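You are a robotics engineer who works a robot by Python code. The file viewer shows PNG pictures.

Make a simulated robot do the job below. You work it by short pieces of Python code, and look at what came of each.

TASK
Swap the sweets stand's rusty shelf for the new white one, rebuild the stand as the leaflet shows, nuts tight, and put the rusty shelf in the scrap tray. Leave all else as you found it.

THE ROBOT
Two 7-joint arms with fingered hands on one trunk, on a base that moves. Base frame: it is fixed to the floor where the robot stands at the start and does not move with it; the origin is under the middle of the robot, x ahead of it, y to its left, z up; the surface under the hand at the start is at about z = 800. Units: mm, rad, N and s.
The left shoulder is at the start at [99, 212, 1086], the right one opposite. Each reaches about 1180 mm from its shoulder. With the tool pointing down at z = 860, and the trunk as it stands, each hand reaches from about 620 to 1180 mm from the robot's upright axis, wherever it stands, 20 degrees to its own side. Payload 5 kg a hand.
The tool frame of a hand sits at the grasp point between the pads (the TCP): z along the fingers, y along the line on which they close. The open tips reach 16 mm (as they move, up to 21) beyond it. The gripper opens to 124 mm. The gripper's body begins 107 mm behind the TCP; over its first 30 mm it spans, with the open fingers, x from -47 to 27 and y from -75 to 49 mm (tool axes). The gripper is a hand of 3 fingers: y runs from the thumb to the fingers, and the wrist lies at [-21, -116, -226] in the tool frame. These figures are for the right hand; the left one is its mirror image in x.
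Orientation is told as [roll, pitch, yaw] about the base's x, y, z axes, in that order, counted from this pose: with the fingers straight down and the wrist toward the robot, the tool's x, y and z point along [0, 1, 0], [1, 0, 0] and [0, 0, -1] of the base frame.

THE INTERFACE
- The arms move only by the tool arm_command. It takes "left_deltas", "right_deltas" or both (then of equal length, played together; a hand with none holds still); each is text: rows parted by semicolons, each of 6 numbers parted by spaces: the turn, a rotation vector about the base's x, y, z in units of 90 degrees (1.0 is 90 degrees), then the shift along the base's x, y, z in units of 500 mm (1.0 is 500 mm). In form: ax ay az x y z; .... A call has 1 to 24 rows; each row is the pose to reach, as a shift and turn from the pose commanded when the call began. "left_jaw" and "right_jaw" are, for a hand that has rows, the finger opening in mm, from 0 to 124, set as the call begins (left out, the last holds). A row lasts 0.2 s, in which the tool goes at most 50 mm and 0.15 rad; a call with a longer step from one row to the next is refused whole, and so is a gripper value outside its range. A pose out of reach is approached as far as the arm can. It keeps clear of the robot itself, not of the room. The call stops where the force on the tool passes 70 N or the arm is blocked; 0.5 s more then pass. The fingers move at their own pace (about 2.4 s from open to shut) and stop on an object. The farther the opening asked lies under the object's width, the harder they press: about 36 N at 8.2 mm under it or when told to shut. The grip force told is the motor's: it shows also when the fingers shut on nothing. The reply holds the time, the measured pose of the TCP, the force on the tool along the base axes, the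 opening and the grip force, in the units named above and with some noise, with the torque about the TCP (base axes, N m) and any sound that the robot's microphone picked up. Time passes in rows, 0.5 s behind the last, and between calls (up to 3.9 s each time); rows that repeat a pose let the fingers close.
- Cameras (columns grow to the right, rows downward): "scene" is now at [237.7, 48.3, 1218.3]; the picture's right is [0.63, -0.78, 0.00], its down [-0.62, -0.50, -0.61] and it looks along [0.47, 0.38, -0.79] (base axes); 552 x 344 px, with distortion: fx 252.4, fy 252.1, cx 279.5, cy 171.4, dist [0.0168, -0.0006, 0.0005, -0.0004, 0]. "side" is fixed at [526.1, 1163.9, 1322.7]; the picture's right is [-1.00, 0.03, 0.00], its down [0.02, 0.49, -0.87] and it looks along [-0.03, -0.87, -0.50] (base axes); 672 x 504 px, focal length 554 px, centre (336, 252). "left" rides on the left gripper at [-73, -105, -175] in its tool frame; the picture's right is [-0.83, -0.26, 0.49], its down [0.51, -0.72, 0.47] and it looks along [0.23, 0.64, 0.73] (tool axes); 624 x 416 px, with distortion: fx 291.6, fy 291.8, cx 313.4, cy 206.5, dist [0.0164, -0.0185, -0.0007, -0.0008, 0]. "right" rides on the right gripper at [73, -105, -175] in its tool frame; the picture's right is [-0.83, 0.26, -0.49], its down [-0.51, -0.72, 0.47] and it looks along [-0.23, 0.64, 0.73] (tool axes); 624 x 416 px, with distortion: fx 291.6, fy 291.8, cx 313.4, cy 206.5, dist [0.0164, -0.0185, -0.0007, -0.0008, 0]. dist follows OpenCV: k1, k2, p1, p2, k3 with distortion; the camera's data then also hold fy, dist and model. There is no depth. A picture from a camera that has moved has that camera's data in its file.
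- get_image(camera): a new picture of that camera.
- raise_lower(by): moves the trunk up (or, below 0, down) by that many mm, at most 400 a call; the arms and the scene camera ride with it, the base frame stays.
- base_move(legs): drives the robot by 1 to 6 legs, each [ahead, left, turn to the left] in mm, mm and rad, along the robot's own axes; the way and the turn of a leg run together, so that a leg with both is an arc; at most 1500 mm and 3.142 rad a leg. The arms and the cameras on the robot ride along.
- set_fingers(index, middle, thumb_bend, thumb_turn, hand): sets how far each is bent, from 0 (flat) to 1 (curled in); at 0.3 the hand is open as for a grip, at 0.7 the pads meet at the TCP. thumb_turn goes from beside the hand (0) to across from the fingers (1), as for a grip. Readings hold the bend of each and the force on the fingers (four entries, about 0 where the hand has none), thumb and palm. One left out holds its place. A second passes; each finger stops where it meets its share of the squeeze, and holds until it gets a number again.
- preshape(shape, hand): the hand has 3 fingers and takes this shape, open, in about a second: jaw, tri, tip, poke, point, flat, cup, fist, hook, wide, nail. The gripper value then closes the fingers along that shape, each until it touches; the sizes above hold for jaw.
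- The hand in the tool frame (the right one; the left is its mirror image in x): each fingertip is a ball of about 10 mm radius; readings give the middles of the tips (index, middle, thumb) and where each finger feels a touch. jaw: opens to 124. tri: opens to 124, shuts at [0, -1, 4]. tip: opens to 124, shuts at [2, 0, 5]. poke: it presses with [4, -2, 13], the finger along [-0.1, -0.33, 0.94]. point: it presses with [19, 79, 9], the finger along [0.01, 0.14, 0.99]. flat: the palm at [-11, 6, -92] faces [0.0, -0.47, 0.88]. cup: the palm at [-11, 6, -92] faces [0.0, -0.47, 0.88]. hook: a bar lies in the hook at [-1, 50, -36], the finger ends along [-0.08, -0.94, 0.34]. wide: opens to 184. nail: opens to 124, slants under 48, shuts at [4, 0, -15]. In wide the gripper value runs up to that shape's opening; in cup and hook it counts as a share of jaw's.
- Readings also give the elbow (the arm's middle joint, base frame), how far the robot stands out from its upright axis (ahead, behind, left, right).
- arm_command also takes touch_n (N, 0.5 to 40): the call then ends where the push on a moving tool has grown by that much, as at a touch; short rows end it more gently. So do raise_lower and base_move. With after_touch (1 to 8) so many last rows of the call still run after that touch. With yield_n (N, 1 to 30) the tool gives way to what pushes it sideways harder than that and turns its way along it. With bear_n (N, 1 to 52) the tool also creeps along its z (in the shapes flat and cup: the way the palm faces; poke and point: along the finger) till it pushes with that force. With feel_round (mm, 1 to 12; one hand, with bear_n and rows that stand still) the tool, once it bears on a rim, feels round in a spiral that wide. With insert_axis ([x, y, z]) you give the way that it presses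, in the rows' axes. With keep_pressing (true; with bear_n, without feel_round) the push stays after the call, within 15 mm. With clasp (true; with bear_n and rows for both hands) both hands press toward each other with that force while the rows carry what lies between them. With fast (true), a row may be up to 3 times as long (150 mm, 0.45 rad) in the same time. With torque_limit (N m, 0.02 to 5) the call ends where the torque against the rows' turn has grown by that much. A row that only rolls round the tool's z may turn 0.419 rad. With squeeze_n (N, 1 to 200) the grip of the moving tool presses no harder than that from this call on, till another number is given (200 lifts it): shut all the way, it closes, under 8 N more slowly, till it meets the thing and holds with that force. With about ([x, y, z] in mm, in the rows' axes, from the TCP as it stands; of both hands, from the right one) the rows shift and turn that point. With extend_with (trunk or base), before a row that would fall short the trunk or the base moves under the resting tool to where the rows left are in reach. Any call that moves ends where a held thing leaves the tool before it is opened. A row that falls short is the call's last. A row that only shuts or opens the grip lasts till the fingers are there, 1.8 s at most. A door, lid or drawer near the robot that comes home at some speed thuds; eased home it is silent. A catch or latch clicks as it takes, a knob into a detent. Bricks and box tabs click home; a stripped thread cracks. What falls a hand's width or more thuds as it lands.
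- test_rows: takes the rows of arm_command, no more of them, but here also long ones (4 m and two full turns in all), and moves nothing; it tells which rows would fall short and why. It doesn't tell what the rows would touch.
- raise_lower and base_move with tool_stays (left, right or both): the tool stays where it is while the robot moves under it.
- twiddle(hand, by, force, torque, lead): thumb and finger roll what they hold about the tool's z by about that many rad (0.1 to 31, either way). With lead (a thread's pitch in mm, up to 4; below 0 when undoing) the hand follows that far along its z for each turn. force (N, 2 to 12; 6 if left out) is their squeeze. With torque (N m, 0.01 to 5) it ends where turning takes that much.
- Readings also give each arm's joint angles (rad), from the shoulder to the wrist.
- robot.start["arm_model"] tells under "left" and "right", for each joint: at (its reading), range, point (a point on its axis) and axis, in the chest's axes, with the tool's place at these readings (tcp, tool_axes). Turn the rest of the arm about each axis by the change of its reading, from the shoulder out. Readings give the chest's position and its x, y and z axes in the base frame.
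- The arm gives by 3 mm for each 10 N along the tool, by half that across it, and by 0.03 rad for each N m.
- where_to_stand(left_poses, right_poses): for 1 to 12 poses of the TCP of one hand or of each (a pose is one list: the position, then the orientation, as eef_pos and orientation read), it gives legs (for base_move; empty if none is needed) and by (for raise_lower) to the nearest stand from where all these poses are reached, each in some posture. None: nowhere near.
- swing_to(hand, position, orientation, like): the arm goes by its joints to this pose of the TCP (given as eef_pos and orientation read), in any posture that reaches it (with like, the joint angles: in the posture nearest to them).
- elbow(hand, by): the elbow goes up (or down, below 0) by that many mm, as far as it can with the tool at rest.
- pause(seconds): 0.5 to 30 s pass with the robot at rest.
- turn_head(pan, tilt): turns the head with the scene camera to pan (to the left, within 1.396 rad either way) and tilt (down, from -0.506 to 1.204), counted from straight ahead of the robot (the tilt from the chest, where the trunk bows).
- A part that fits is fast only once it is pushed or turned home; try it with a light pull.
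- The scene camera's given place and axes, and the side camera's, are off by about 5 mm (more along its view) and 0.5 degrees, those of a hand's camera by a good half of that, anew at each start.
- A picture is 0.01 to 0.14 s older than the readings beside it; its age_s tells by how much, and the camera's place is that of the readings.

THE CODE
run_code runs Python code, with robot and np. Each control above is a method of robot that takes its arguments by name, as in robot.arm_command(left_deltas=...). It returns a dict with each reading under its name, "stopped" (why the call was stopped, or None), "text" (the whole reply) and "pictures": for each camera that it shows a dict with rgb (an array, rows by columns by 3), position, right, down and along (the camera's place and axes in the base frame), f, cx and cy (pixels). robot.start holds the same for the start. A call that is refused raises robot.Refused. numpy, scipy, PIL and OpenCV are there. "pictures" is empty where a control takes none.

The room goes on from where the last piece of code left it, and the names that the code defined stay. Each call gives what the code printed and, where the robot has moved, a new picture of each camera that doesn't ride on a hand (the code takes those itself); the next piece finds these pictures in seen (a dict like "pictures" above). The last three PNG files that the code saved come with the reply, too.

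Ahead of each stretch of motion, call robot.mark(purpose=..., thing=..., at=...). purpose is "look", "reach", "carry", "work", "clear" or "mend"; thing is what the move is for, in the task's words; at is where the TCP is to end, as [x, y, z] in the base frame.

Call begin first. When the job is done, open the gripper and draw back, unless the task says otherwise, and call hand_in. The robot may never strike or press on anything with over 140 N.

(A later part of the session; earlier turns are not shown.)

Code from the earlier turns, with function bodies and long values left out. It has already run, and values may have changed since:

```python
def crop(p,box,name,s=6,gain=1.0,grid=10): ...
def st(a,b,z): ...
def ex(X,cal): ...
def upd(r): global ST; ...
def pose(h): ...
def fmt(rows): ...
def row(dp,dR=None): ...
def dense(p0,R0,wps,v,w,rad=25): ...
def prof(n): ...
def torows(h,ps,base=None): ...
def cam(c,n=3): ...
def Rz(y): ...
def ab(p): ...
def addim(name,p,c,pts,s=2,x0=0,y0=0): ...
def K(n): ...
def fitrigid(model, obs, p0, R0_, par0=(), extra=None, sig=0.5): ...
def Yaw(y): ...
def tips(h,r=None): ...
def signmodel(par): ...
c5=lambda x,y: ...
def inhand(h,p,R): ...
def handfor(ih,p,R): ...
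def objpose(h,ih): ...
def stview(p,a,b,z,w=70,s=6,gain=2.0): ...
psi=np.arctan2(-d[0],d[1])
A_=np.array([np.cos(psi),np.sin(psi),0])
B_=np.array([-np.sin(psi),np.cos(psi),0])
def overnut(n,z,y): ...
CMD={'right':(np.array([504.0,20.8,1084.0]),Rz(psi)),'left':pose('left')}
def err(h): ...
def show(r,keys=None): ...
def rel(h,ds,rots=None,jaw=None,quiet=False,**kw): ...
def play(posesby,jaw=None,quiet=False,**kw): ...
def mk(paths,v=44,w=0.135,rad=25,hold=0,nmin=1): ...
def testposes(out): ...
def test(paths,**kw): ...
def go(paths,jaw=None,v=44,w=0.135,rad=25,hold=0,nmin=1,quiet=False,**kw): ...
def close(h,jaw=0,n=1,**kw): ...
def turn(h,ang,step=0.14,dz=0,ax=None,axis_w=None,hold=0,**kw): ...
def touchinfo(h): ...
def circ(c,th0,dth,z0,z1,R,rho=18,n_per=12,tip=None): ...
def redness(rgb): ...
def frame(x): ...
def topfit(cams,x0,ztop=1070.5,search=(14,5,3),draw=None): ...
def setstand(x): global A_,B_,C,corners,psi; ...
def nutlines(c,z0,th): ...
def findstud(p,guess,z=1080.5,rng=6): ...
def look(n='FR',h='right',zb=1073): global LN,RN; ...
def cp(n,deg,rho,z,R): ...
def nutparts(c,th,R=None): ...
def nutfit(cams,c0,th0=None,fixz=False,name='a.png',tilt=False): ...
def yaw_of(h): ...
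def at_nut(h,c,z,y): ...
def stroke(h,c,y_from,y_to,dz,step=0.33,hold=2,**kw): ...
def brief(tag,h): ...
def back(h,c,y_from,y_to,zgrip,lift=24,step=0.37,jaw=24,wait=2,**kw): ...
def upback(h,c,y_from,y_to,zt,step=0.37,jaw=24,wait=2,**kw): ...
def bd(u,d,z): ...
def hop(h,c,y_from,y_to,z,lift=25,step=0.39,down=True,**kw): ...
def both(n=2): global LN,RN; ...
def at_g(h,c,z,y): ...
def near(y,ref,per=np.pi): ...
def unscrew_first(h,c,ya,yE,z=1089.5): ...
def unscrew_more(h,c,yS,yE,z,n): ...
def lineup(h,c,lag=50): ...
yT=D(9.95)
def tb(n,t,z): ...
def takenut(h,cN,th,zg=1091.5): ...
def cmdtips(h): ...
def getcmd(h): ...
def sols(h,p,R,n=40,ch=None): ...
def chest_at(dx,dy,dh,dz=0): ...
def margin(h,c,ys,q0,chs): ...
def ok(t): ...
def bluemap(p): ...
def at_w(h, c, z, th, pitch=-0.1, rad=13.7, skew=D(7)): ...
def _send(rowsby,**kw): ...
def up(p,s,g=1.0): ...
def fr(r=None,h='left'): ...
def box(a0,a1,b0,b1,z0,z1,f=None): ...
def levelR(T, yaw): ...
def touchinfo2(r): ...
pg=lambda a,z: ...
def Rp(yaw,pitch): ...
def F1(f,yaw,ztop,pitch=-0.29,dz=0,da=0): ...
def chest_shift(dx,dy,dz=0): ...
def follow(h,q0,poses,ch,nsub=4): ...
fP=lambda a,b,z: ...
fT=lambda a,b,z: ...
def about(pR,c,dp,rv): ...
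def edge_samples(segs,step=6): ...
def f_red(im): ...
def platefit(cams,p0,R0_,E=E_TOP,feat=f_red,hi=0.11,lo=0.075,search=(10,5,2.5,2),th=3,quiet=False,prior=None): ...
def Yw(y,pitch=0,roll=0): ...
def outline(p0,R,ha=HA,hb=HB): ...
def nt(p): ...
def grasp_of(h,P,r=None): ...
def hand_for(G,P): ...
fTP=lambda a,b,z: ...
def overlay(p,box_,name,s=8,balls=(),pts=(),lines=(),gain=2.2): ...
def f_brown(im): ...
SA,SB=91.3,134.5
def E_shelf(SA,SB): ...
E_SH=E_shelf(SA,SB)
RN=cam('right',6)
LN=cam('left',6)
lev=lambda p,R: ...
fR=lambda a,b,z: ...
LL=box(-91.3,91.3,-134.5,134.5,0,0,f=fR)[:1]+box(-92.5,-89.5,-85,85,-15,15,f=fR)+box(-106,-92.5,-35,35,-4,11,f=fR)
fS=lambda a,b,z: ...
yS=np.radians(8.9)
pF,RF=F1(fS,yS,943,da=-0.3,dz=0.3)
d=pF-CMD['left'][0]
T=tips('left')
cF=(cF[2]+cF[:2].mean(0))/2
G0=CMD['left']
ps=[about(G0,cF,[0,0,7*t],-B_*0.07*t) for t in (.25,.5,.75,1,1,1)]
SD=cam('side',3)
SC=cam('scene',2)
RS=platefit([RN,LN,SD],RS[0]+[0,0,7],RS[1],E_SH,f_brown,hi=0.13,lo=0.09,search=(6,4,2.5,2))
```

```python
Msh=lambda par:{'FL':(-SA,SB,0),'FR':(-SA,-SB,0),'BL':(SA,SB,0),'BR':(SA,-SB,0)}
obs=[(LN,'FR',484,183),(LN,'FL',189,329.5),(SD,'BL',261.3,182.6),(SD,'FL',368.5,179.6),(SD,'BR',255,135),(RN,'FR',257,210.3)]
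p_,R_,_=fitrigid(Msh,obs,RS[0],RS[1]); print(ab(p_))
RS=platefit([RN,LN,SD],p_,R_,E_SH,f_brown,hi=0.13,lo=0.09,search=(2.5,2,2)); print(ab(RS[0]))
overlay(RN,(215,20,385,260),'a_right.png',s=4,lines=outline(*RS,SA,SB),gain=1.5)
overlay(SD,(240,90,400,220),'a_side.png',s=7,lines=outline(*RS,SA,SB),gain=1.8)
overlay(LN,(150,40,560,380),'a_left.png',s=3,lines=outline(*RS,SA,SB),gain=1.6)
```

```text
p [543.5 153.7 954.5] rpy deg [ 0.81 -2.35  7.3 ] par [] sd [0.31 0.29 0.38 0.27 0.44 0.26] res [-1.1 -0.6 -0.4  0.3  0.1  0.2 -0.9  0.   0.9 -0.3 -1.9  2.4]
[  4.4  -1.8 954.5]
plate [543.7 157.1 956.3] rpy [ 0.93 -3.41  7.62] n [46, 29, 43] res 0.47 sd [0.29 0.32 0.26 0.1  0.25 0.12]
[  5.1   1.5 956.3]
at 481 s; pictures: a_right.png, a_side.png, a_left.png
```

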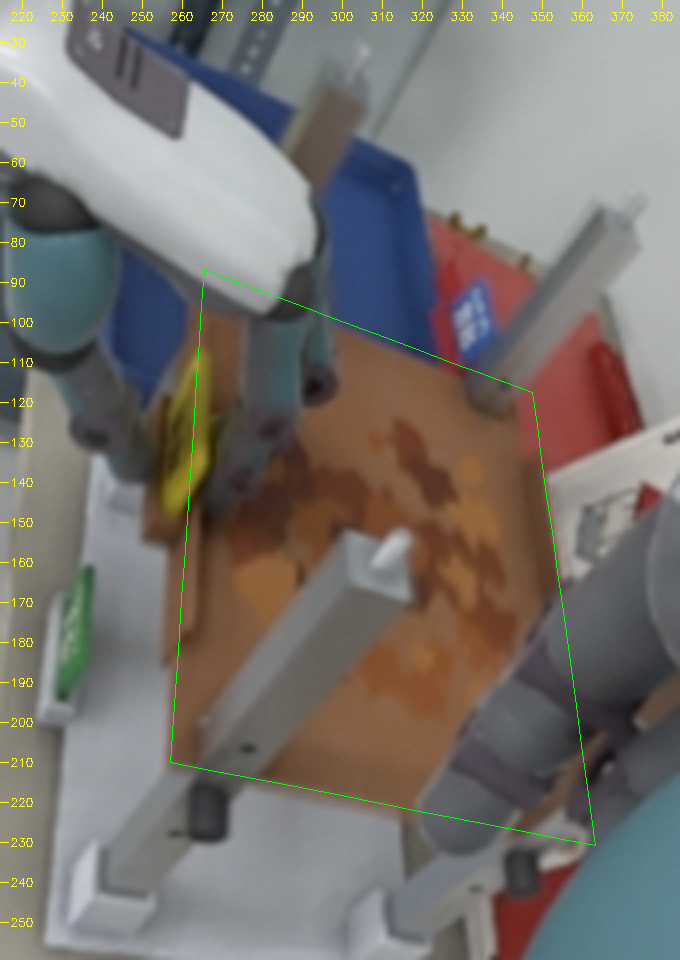

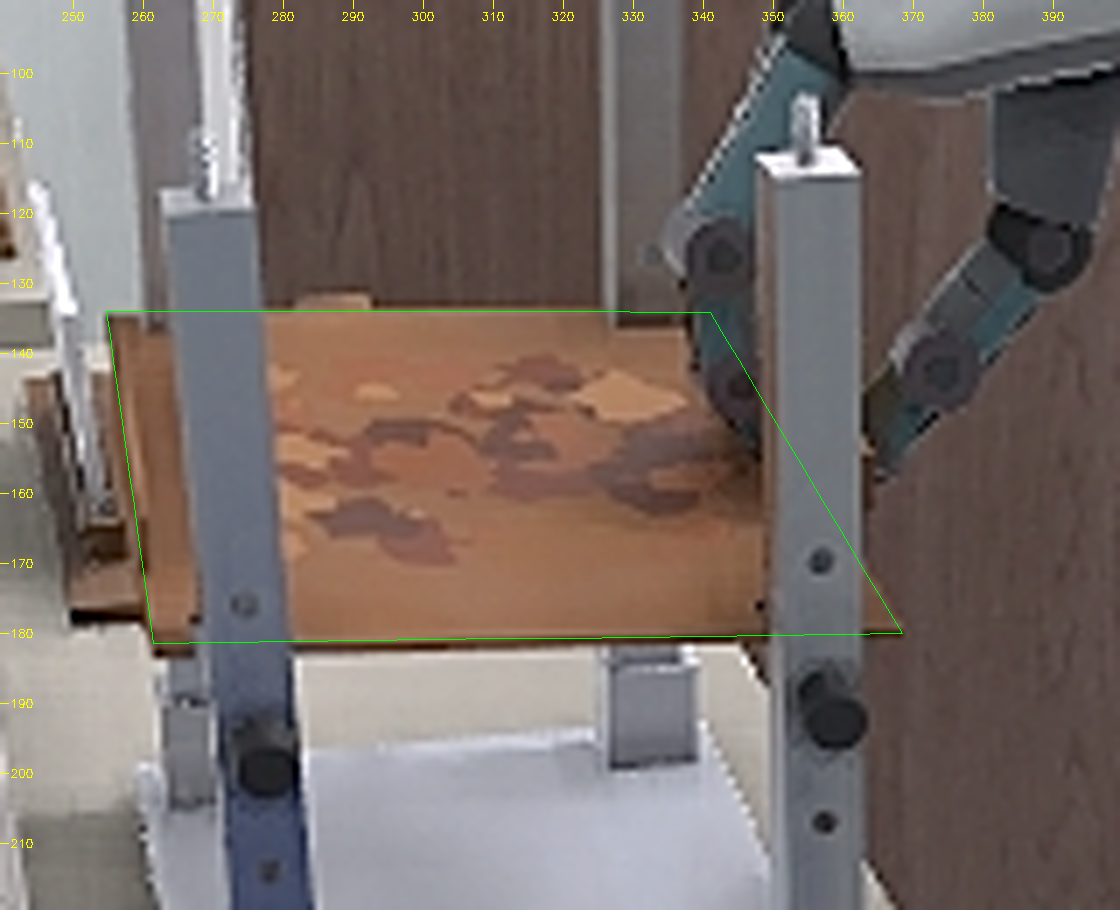

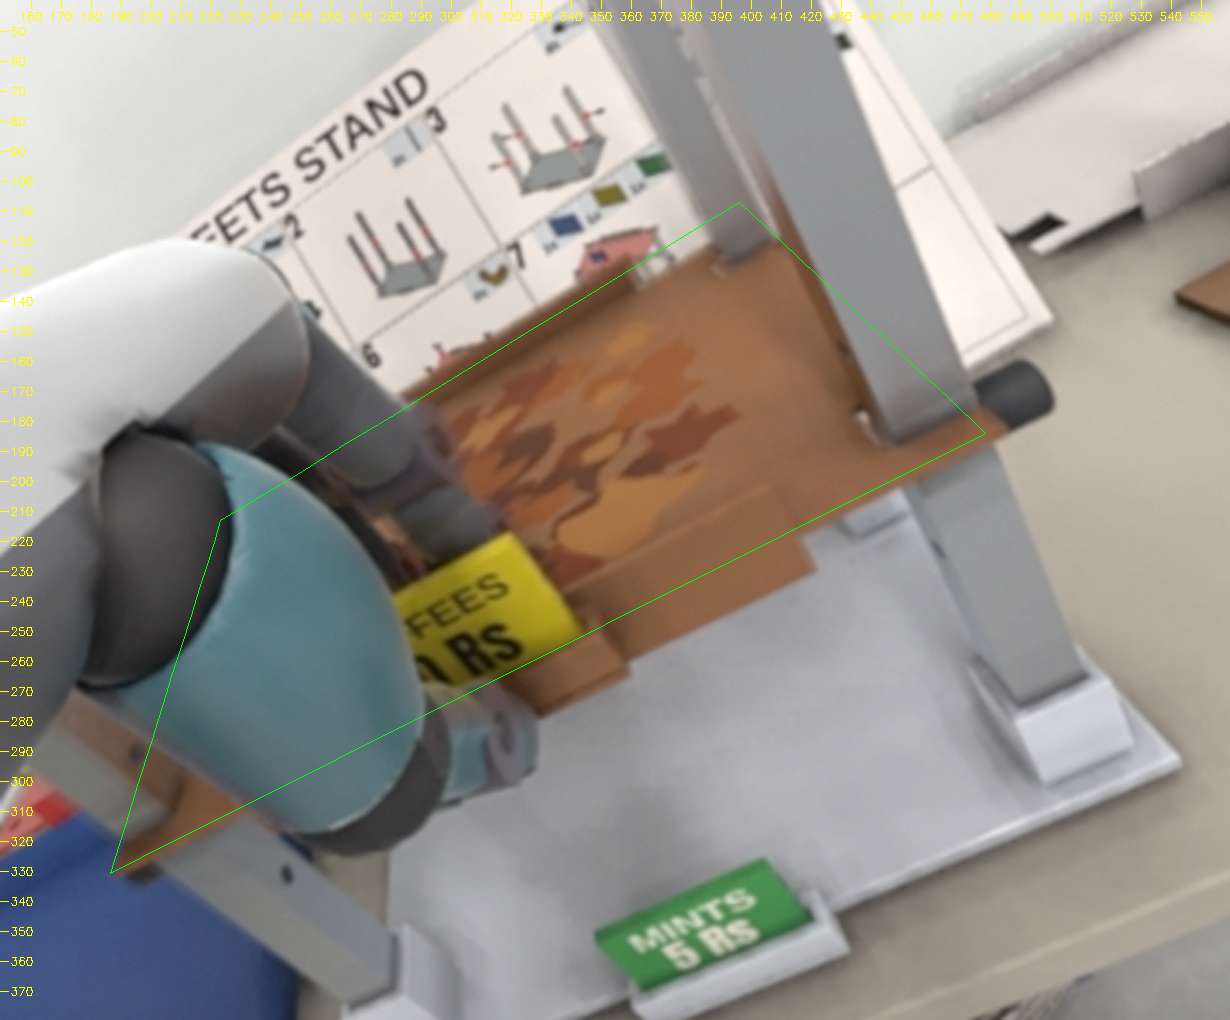

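```python
G1=CMD['left']; cP=p_
rv=np.array([0,0,np.radians(1.9)])+B_*np.radians(2.0)-A_*np.radians(0.6)
ps=[about(G1,cP,(-A_*3.3+B_*1.0)*t+[0,0,z],rv*t) for t,z in ((.3,1),(.65,4),(.9,9),(1,15),(1,20),(1,20),(1,20))]
play({'left':ps},quiet=True); fr()
SD=cam('side',3); both(3); SC=cam('scene',2)
PL=[]
for a in (-69.3,69.3):
    for b in (-125,125): PL+=box(a-10,a+10,b-10,b+10,1067.5,1067.5)[:1]
exp=(st(1,-.8,974.5),Yw(psi))
overlay(RN,(215,20,385,260),'a_right.png',s=4,lines=outline(*exp,SA,SB)+PL,gain=1.5)
overlay(SD,(240,60,400,220),'a_side.png',s=6,lines=outline(*exp,SA,SB)+PL,gain=1.8)
overlay(LN,(150,40,560,380),'a_left.png',s=3,lines=outline(*exp,SA,SB)+PL,gain=1.6)
```

```text
t 483.4 jaw pos [441.5, 136.7, 988.0] bend [0.67, 0.66, 0.65, 1.0] tips [[-5.0, 15.2, 4.6], [15.5, 16.1, 5.7], [0.7, -17.0, 2.4]] ff [21.5, 12.5, 0.1, 0.0, 32.9, 0.1] w 10.9 gf 36.2 F [0.81, 0.61, -3.25] M [-0.06, 0.25, -0.16] stopped None
left_touch [[-5.5, 9.1, 2.9], [15.5, 9.1, 2.4], [0.5, -9.8, 4.5]]
at 483 s; pictures: scene, side, a_right.png, a_side.png, a_left.png
```

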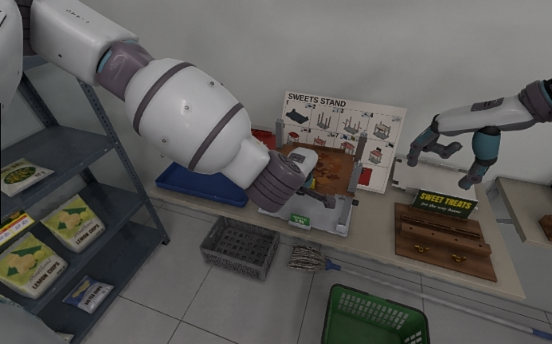

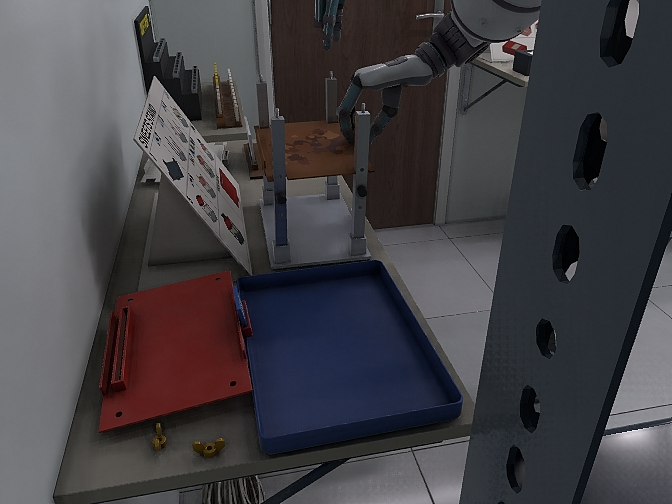

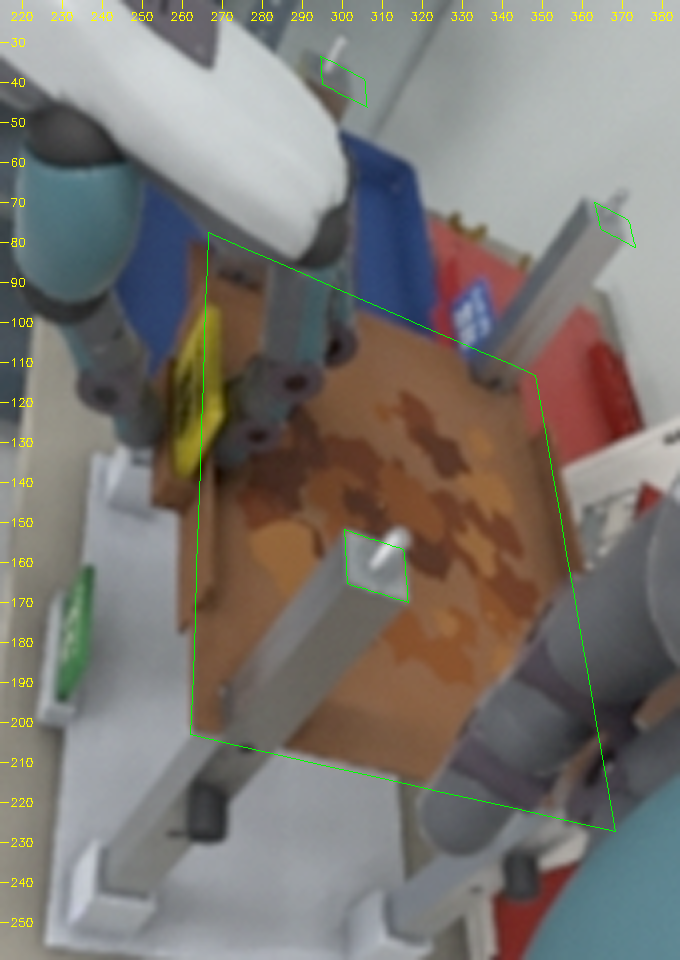

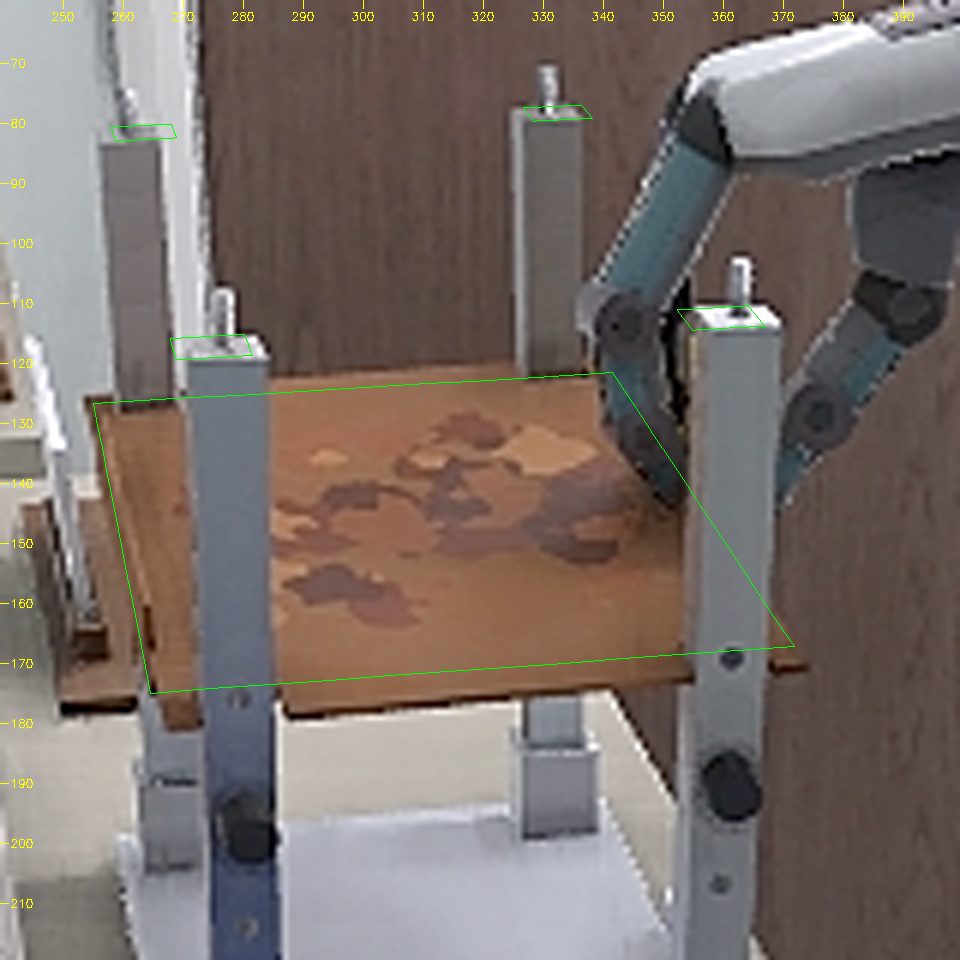

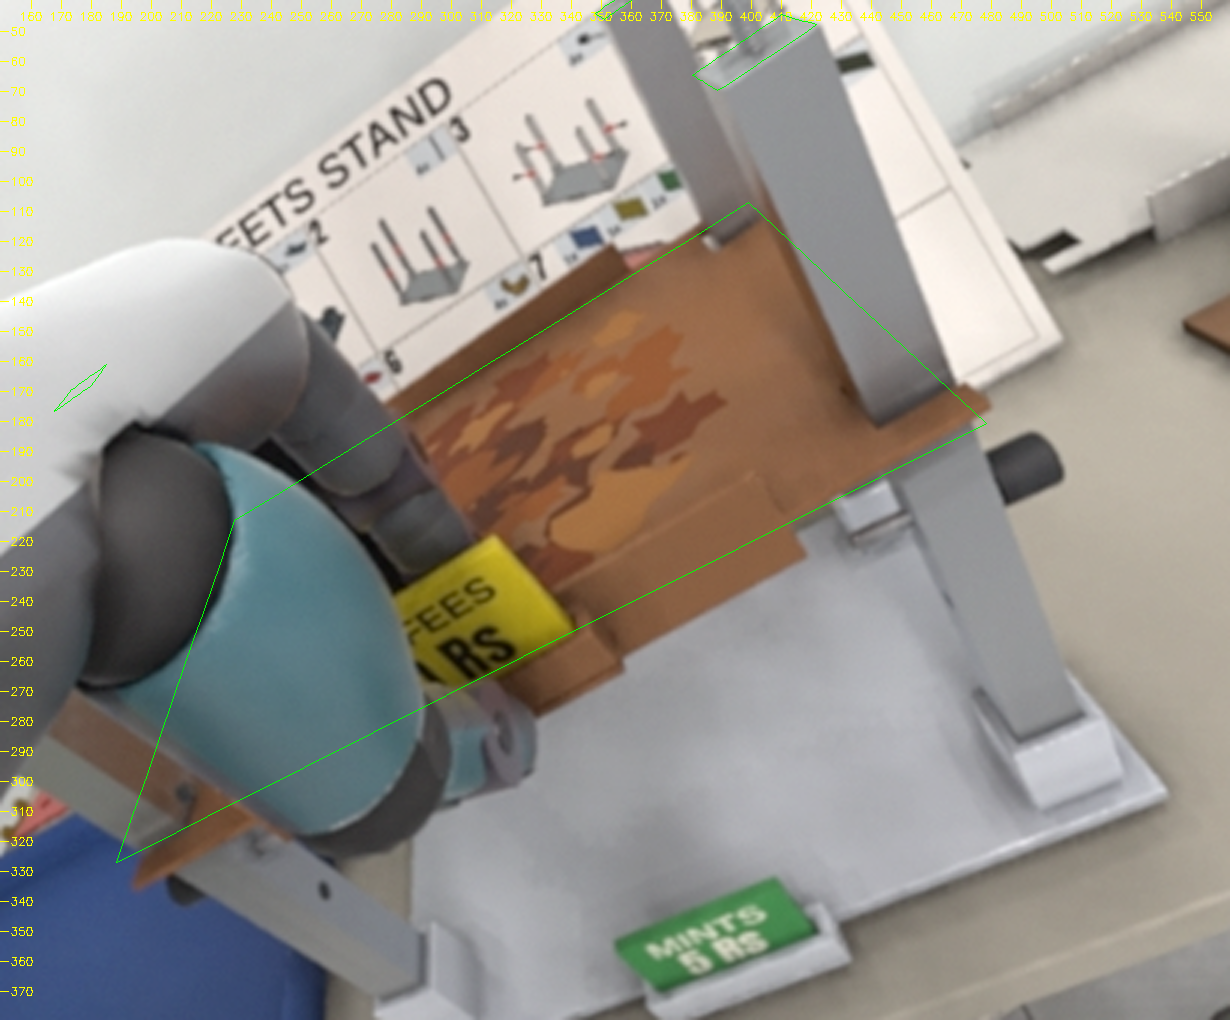

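```python
G1=CMD['left']; cP=st(0,0,974)
rv=np.array([0,0,-np.radians(1.0)])+A_*np.radians(1.3)
ps=[about(G1,cP,A_*0.8*t+[0,0,z],rv*t) for t,z in ((.4,3),(.8,9),(1,18),(1,28),(1,38),(1,46),(1,50),(1,50))]
play({'left':ps},quiet=True); fr()
SD=cam('side',3); both(3)
exp=(st(1,-.8,1024.5),Yw(psi))
overlay(RN,(215,10,405,260),'a_right.png',s=4,lines=outline(*exp,SA,SB)+PL,gain=1.5)
overlay(SD,(240,60,400,270),'a_side.png',s=5,lines=outline(*exp,SA,SB)+PL,gain=1.8)
```

```text
t 485.4 jaw pos [443.3, 138.0, 1033.9] bend [0.67, 0.67, 0.65, 1.0] tips [[-3.6, 15.5, 5.2], [16.4, 15.4, 5.4], [0.7, -17.0, 2.4]] ff [24.0, 11.3, 0.0, 0.1, 35.4, 0.0] w 10.6 gf 36.7 F [-0.4, -0.6, -2.8] M [-0.13, 0.28, -0.16] stopped None
left_touch [[-2.9, 9.2, 3.6], [16.4, 8.6, 2.5], [1.7, -10.1, 4.3]]
at 485 s; pictures: scene, side, a_right.png, a_side.png
```

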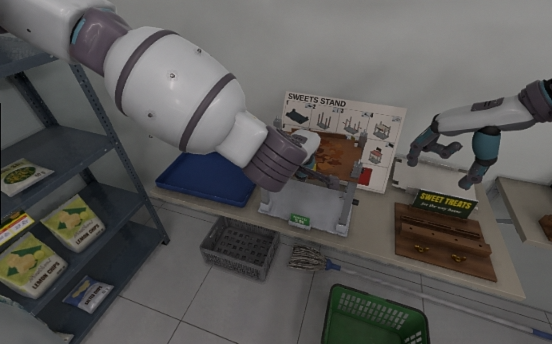

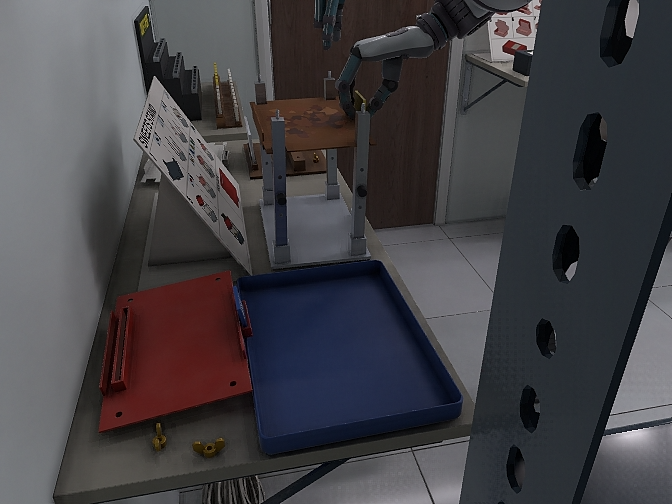

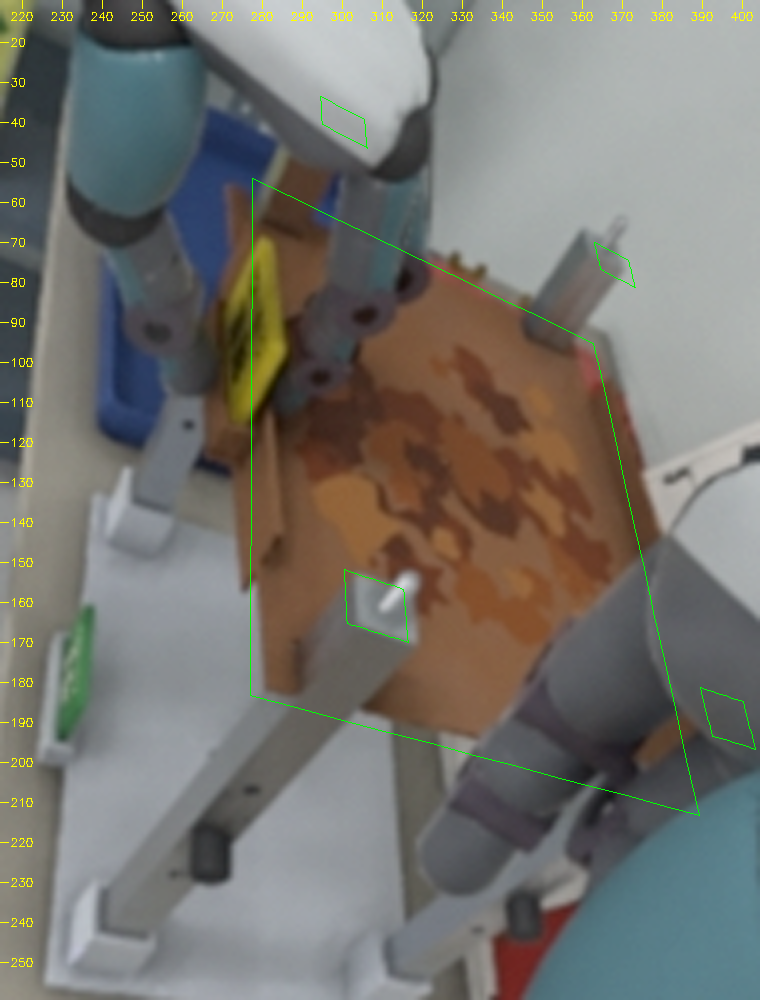

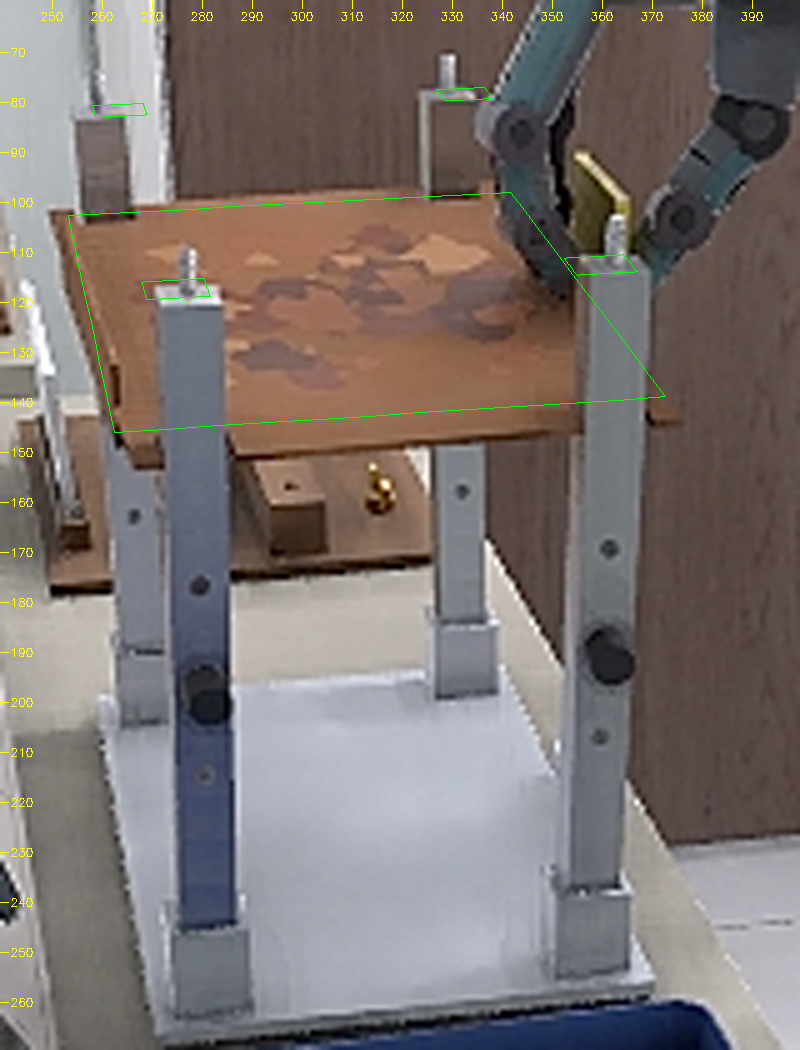

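```python
G1=CMD['left']; cP=st(0,0,1024)
rv=np.array([0,0,-np.radians(1.6)])+A_*np.radians(1.2)
ps=[about(G1,cP,A_*0.5*t-B_*1.5*t+[0,0,z],rv*t) for t,z in ((.4,3),(.8,9),(1,18),(1,29),(1,41),(1,54),(1,68),(1,82),(1,93),(1,100),(1,100))]
if ok(testposes({'left':ps})): play({'left':ps},quiet=True); fr()
SD=cam('side',3); both(3)
exp=(st(1,-.8,1124.5),Yw(psi))
overlay(RN,(215,0,465,260),'a_right.png',s=4,lines=outline(*exp,SA,SB)+PL,gain=1.5)
overlay(SD,(230,30,400,270),'a_side.png',s=5,lines=outline(*exp,SA,SB)+PL,gain=1.8)
overlay(LN,(150,40,560,380),'a_left.png',s=3,lines=outline(*exp,SA,SB)+PL,gain=1.6)
```

```text
['every row is in reach']
t 488.1 jaw pos [442.4, 138.5, 1133.3] bend [0.68, 0.65, 0.65, 1.0] tips [[-14.9, 11.7, 5.3], [16.4, 16.5, 5.4], [3.4, -16.9, 3.1]] ff [20.0, 17.2, 0.0, 0.1, 37.3, 0.1] w 10.2 gf 36.5 F [0.1, -0.2, -3.1] M [0.01, 0.27, -0.05] stopped None
left_touch [[-13.1, 5.9, 3.7], [17.1, 11.8, 3.0], [1.2, -9.5, 5.2]]
at 488 s; pictures: scene, side, a_right.png, a_side.png, a_left.png
```

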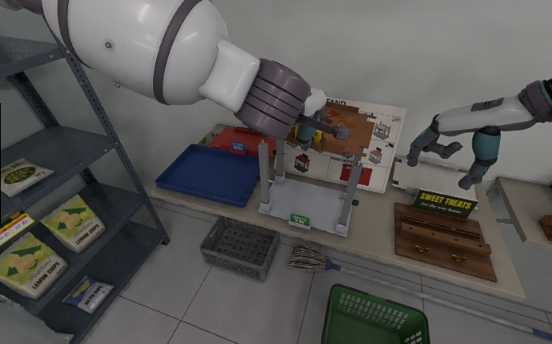

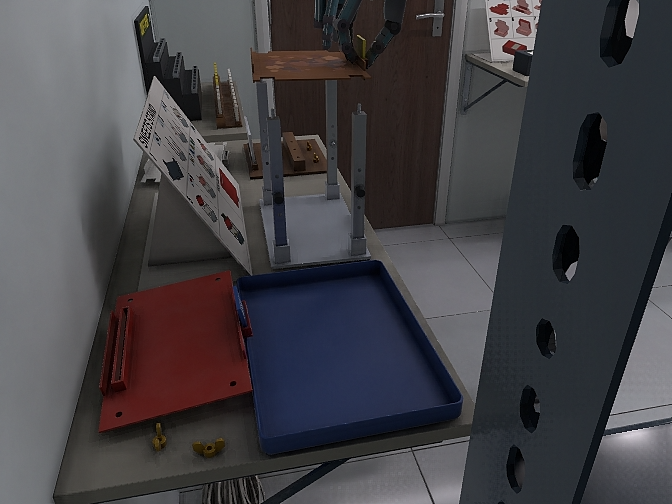

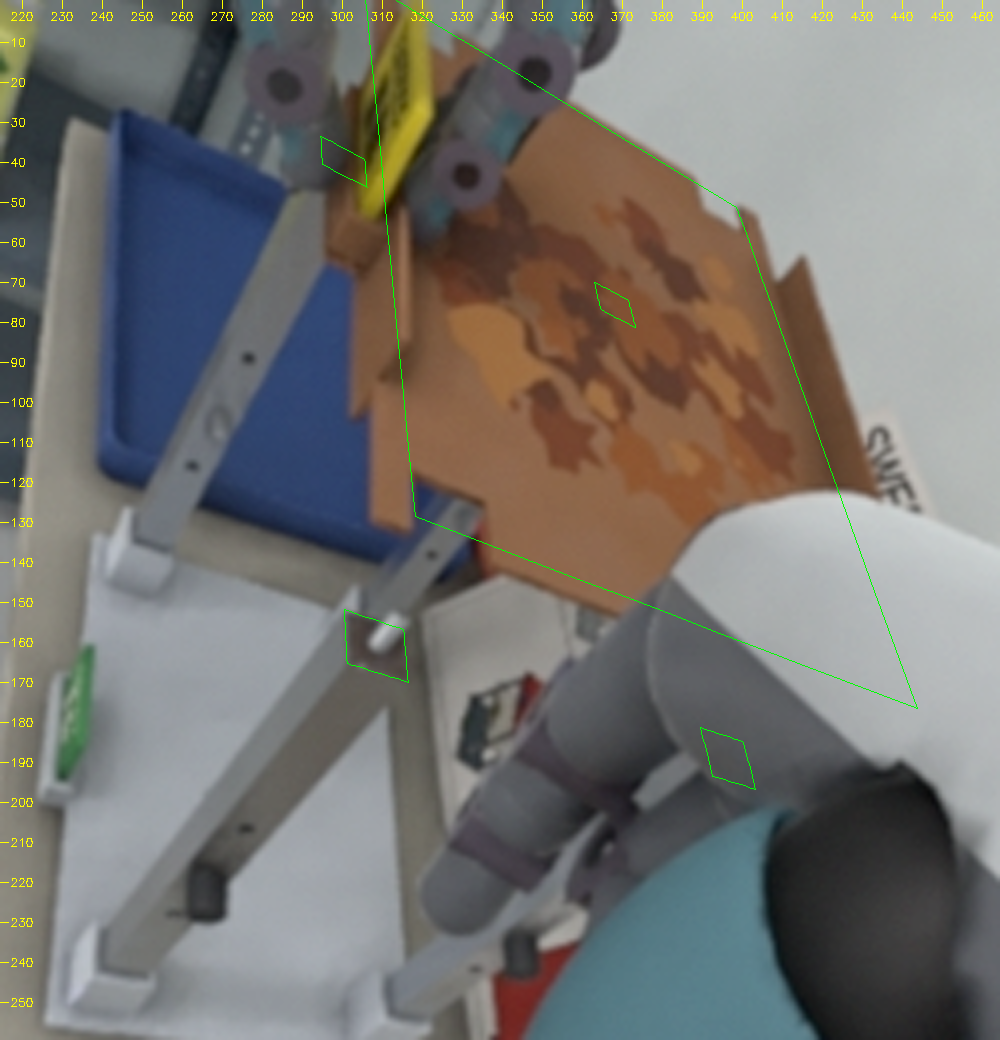

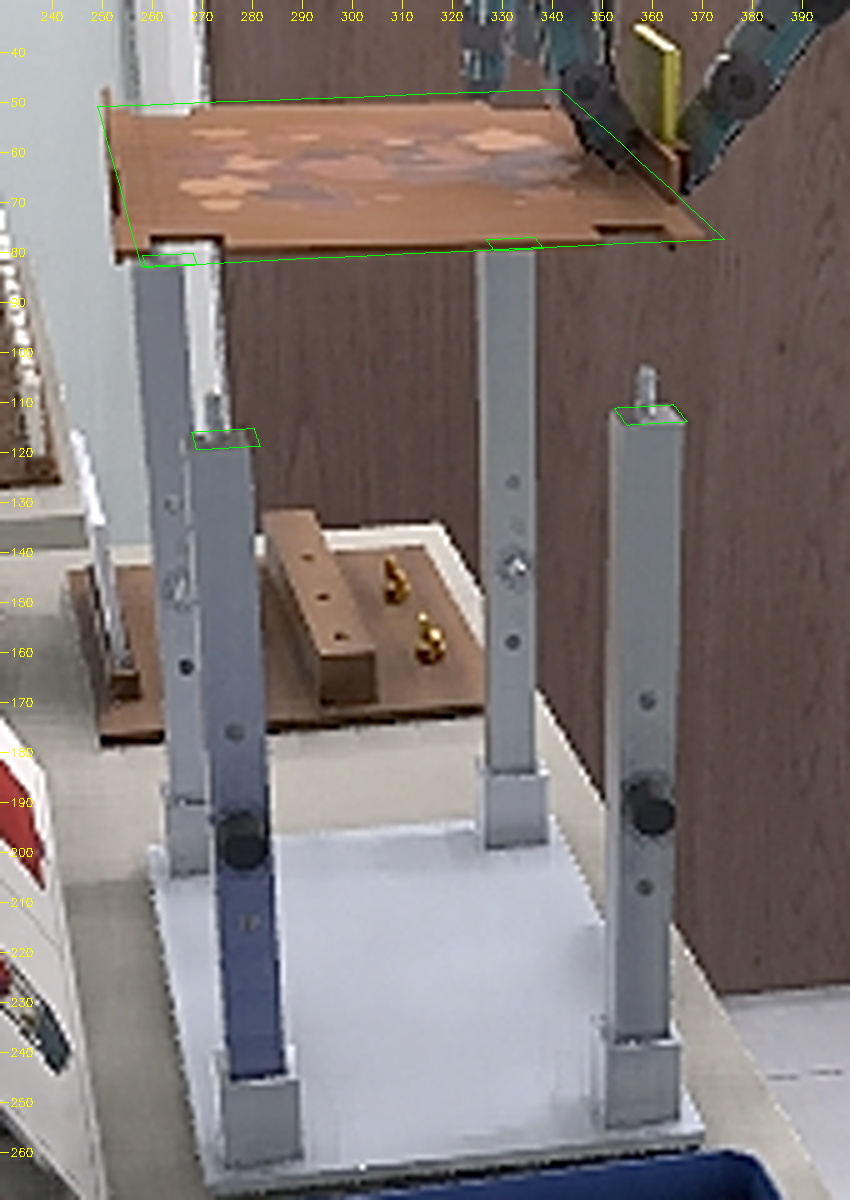

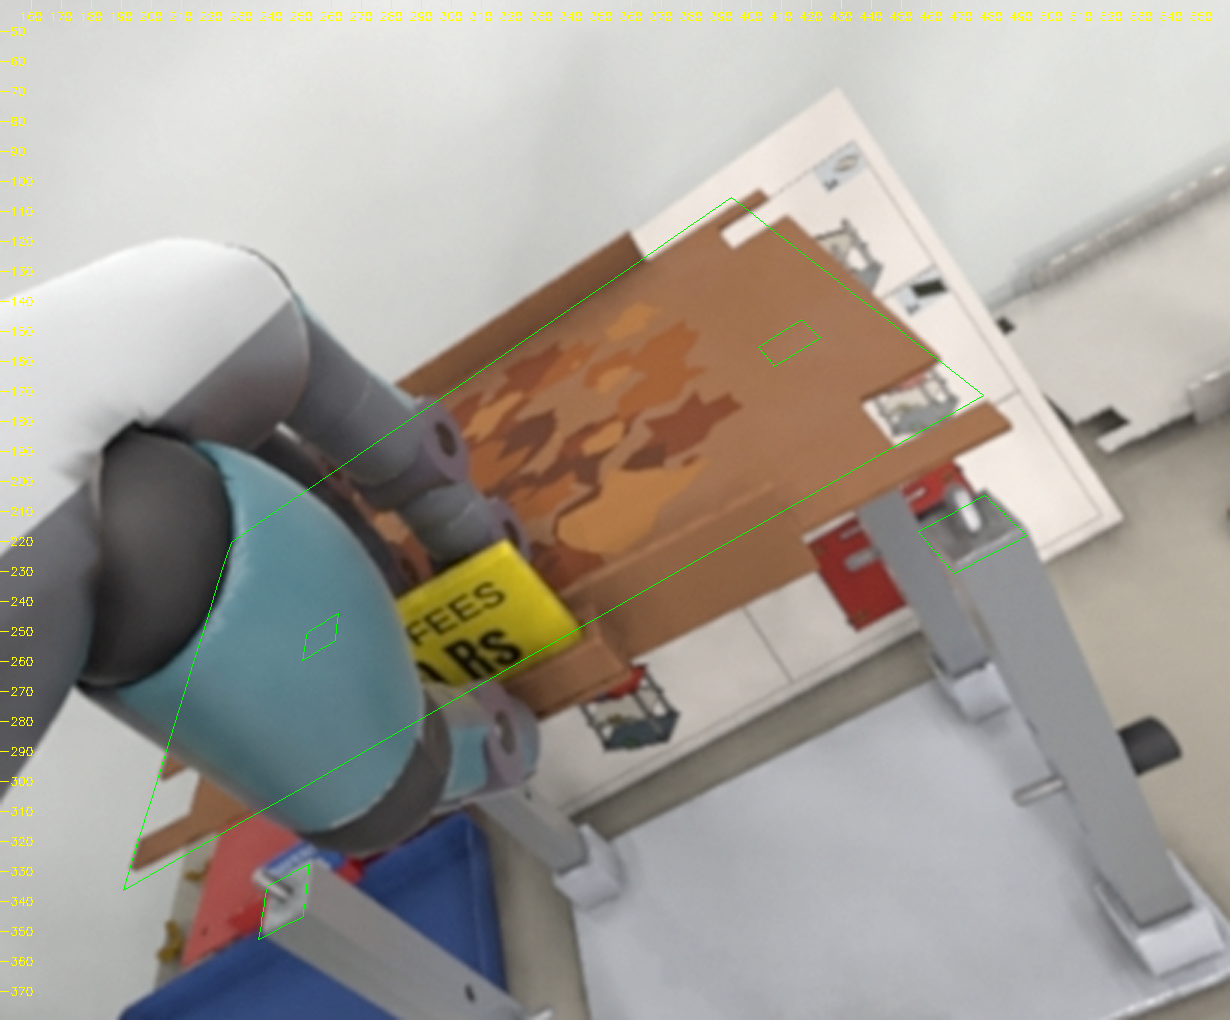

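```python
crop(LN,(380,90,500,200),'a_left.png',s=10,gain=1.4)
crop(LN,(180,280,250,345),'a_left2.png',s=12,gain=1.4)
crop(RN,(295,30,425,160),'a_right.png',s=8,gain=1.4)
```

```text
at 488 s; pictures: a_left.png, a_left2.png, a_right.png
```

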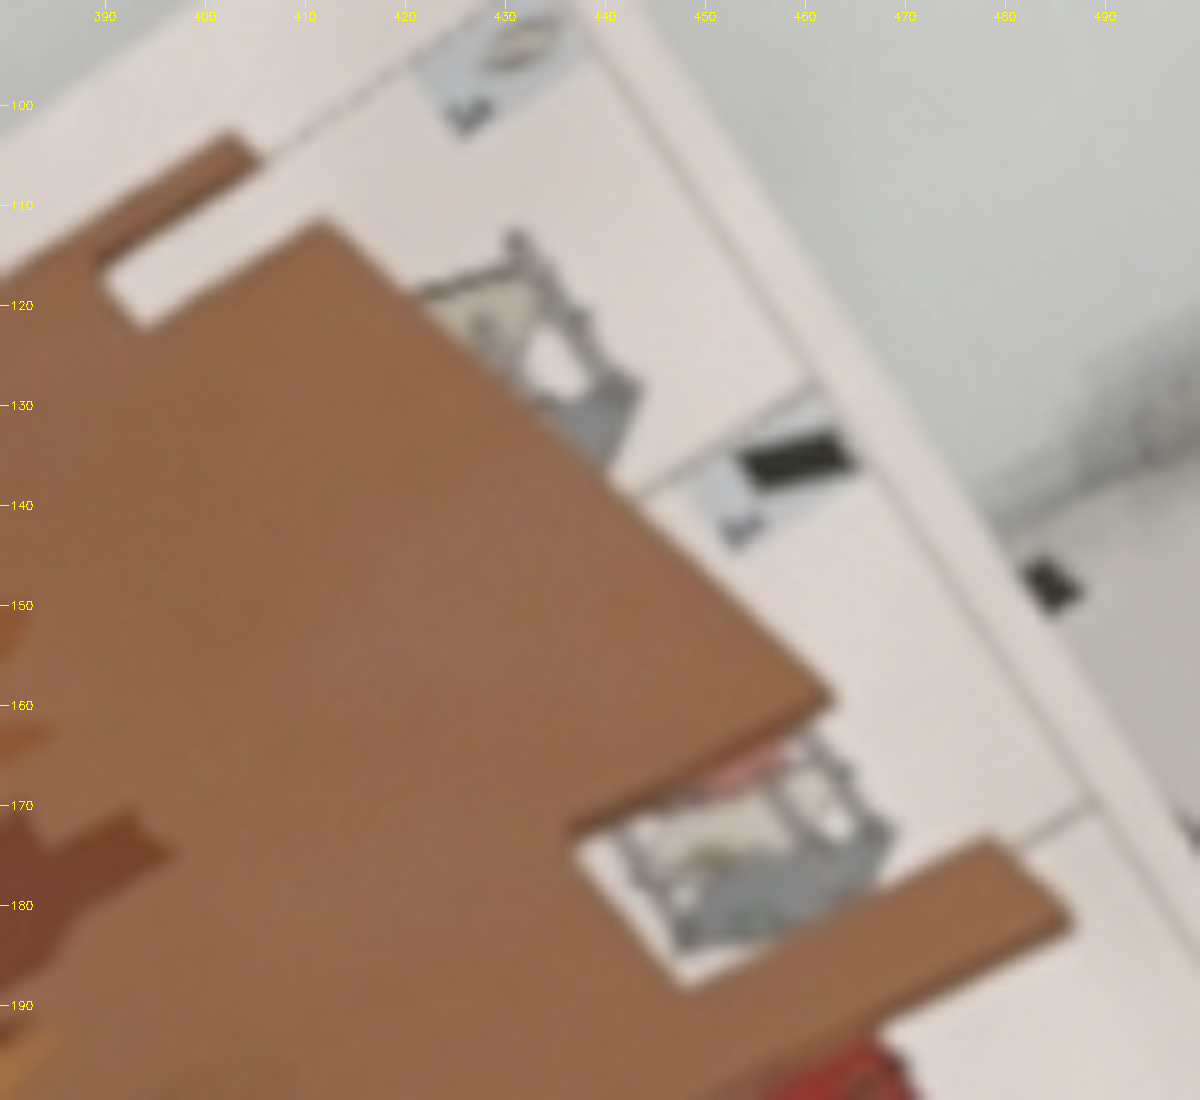

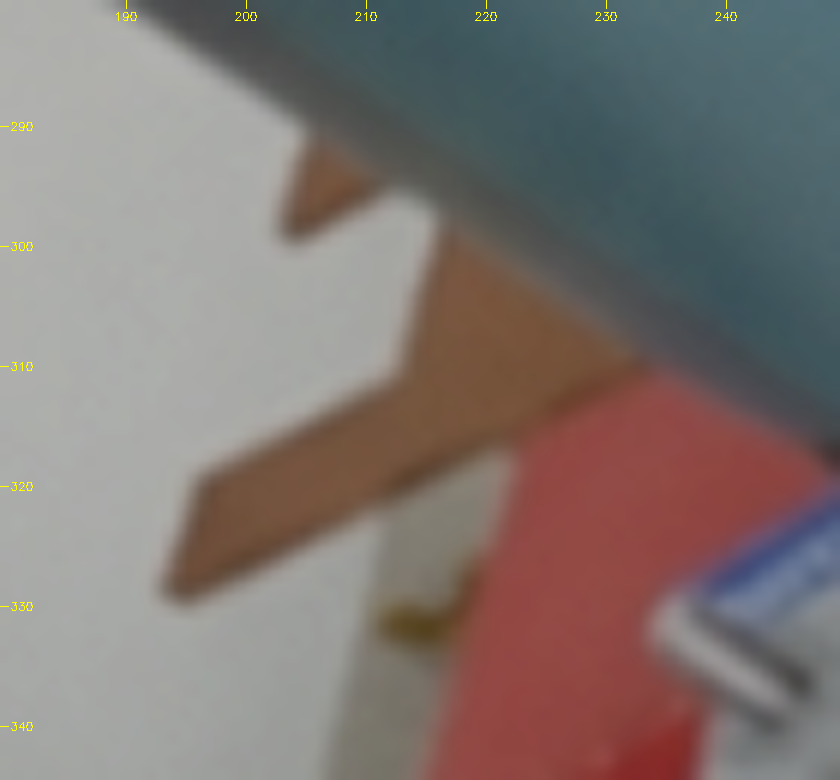

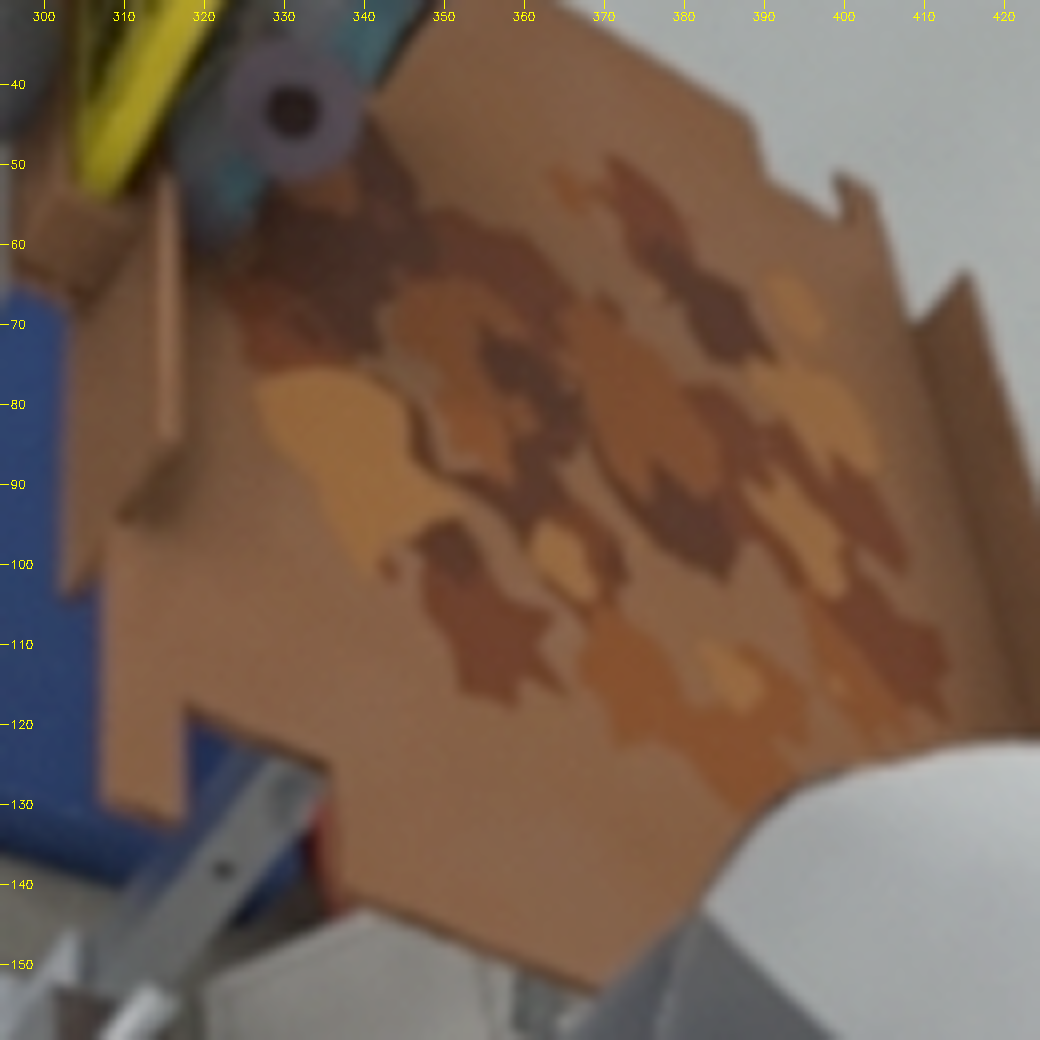

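```python
def Mn(par):
    sa,sb,a0,a1,bn=par; M={}
    for nm,sx,sy in (('FL',-1,1),('FR',-1,-1),('BL',1,1),('BR',1,-1)):
        M[nm]=(sx*sa,sy*sb,0); M[nm+'o']=(sx*a1,sy*sb,0); M[nm+'oi']=(sx*a1,sy*bn,0); M[nm+'ii']=(sx*a0,sy*bn,0); M[nm+'i']=(sx*a0,sy*sb,0)
    return M
obs=[(LN,'BR',402.5,102),(LN,'BRo',406,105),(LN,'BRoi',388.5,116),(LN,'BRii',393.8,123),(LN,'BRi',411.5,110.8),(LN,'FRi',463,158),(LN,'FRii',435.5,172.6),(LN,'FRoi',448,189),(LN,'FRo',478.3,172.7),(LN,'FR',487,180.7),
(LN,'FL',192.5,328.3),(LN,'FLo',196,319),(LN,'FLoi',212.8,310.7),(LN,'FLi',202.3,298.5),
(RN,'FR',307,129.5),(RN,'FRo',317.7,132.5),(RN,'FRoi',317.7,117),(RN,'FRii',335.7,124.5),(RN,'FRi',337,140.3),(RN,'BLi',388.3,44),(RN,'BLii',390.5,52.5),(RN,'BLo',398.7,50.5),(RN,'BL',403.7,53),
(SD,'BL',253.5,79.3,1.0),(SD,'FL',369.5,76.5,1.0)]
p_,R_,NP=fitrigid(Mn,obs,st(0,0,1124),Yw(psi),par0=(91.3,134.5,57,81,113),extra=lambda p,R,par:[]); print(ab(p_))
p2,R2,NP2=fitrigid(Mn,obs[:14],st(0,0,1124),Yw(psi),par0=(91.3,134.5,57,81,113),extra=lambda p,R,par:[((par[2]+par[3])/2-69.3)/.1]); print(ab(p2))
```

```text
p [ 538.1  147.5 1125.6] rpy deg [ 1.24 -1.21  5.72] par [ 90.7 133.2  57.6  80.1 111.7] sd [0.27 0.27 0.2  0.14 0.22 0.14 0.33 0.3  0.29 0.3  0.31] res [ 1.3  0.7 -0.1 -0.   0.2 -0.2  0.3 -0.9  1.9  0.5  0.3  1.  -0.3  1.8
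 -0.1 -0.   0.9  0.8  0.1  0.4  0.4  2.2 -0.   0.2  0.2 -0.7  0.2  1.1
  3.5 -2.   1.1 -0.5  0.4  0.   1.9  0.8  1.3 -0.7  1.1  0.6  0.5 -1.3
  1.1  0.1  0.6  0.9  1.6 -2.2  1.8 -0.9]
[  -1.9   -7.2 1125.6]
p [ 539.6  148.  1125.2] rpy deg [ 1.37 -1.23  5.84] par [ 91.1 133.7  57.8  80.8 112.2] sd [4.25 2.61 2.6  0.45 1.12 0.35 0.54 3.13 0.27 0.28 2.64] res [ 0.6  0.8 -1.  -0.2 -0.3 -0.5 -0.  -1.2  1.3  0.6 -0.4  0.3 -0.5  0.8
  0.3 -0.7  0.7  0.4 -0.5 -0.5  0.3  1.3 -0.3 -0.2 -0.1 -1.   0.1  0.1
  0. ]
[-3.0000e-01 -6.9000e+00  1.1252e+03]
at 488 s; pictures: none, as the robot has not moved
```

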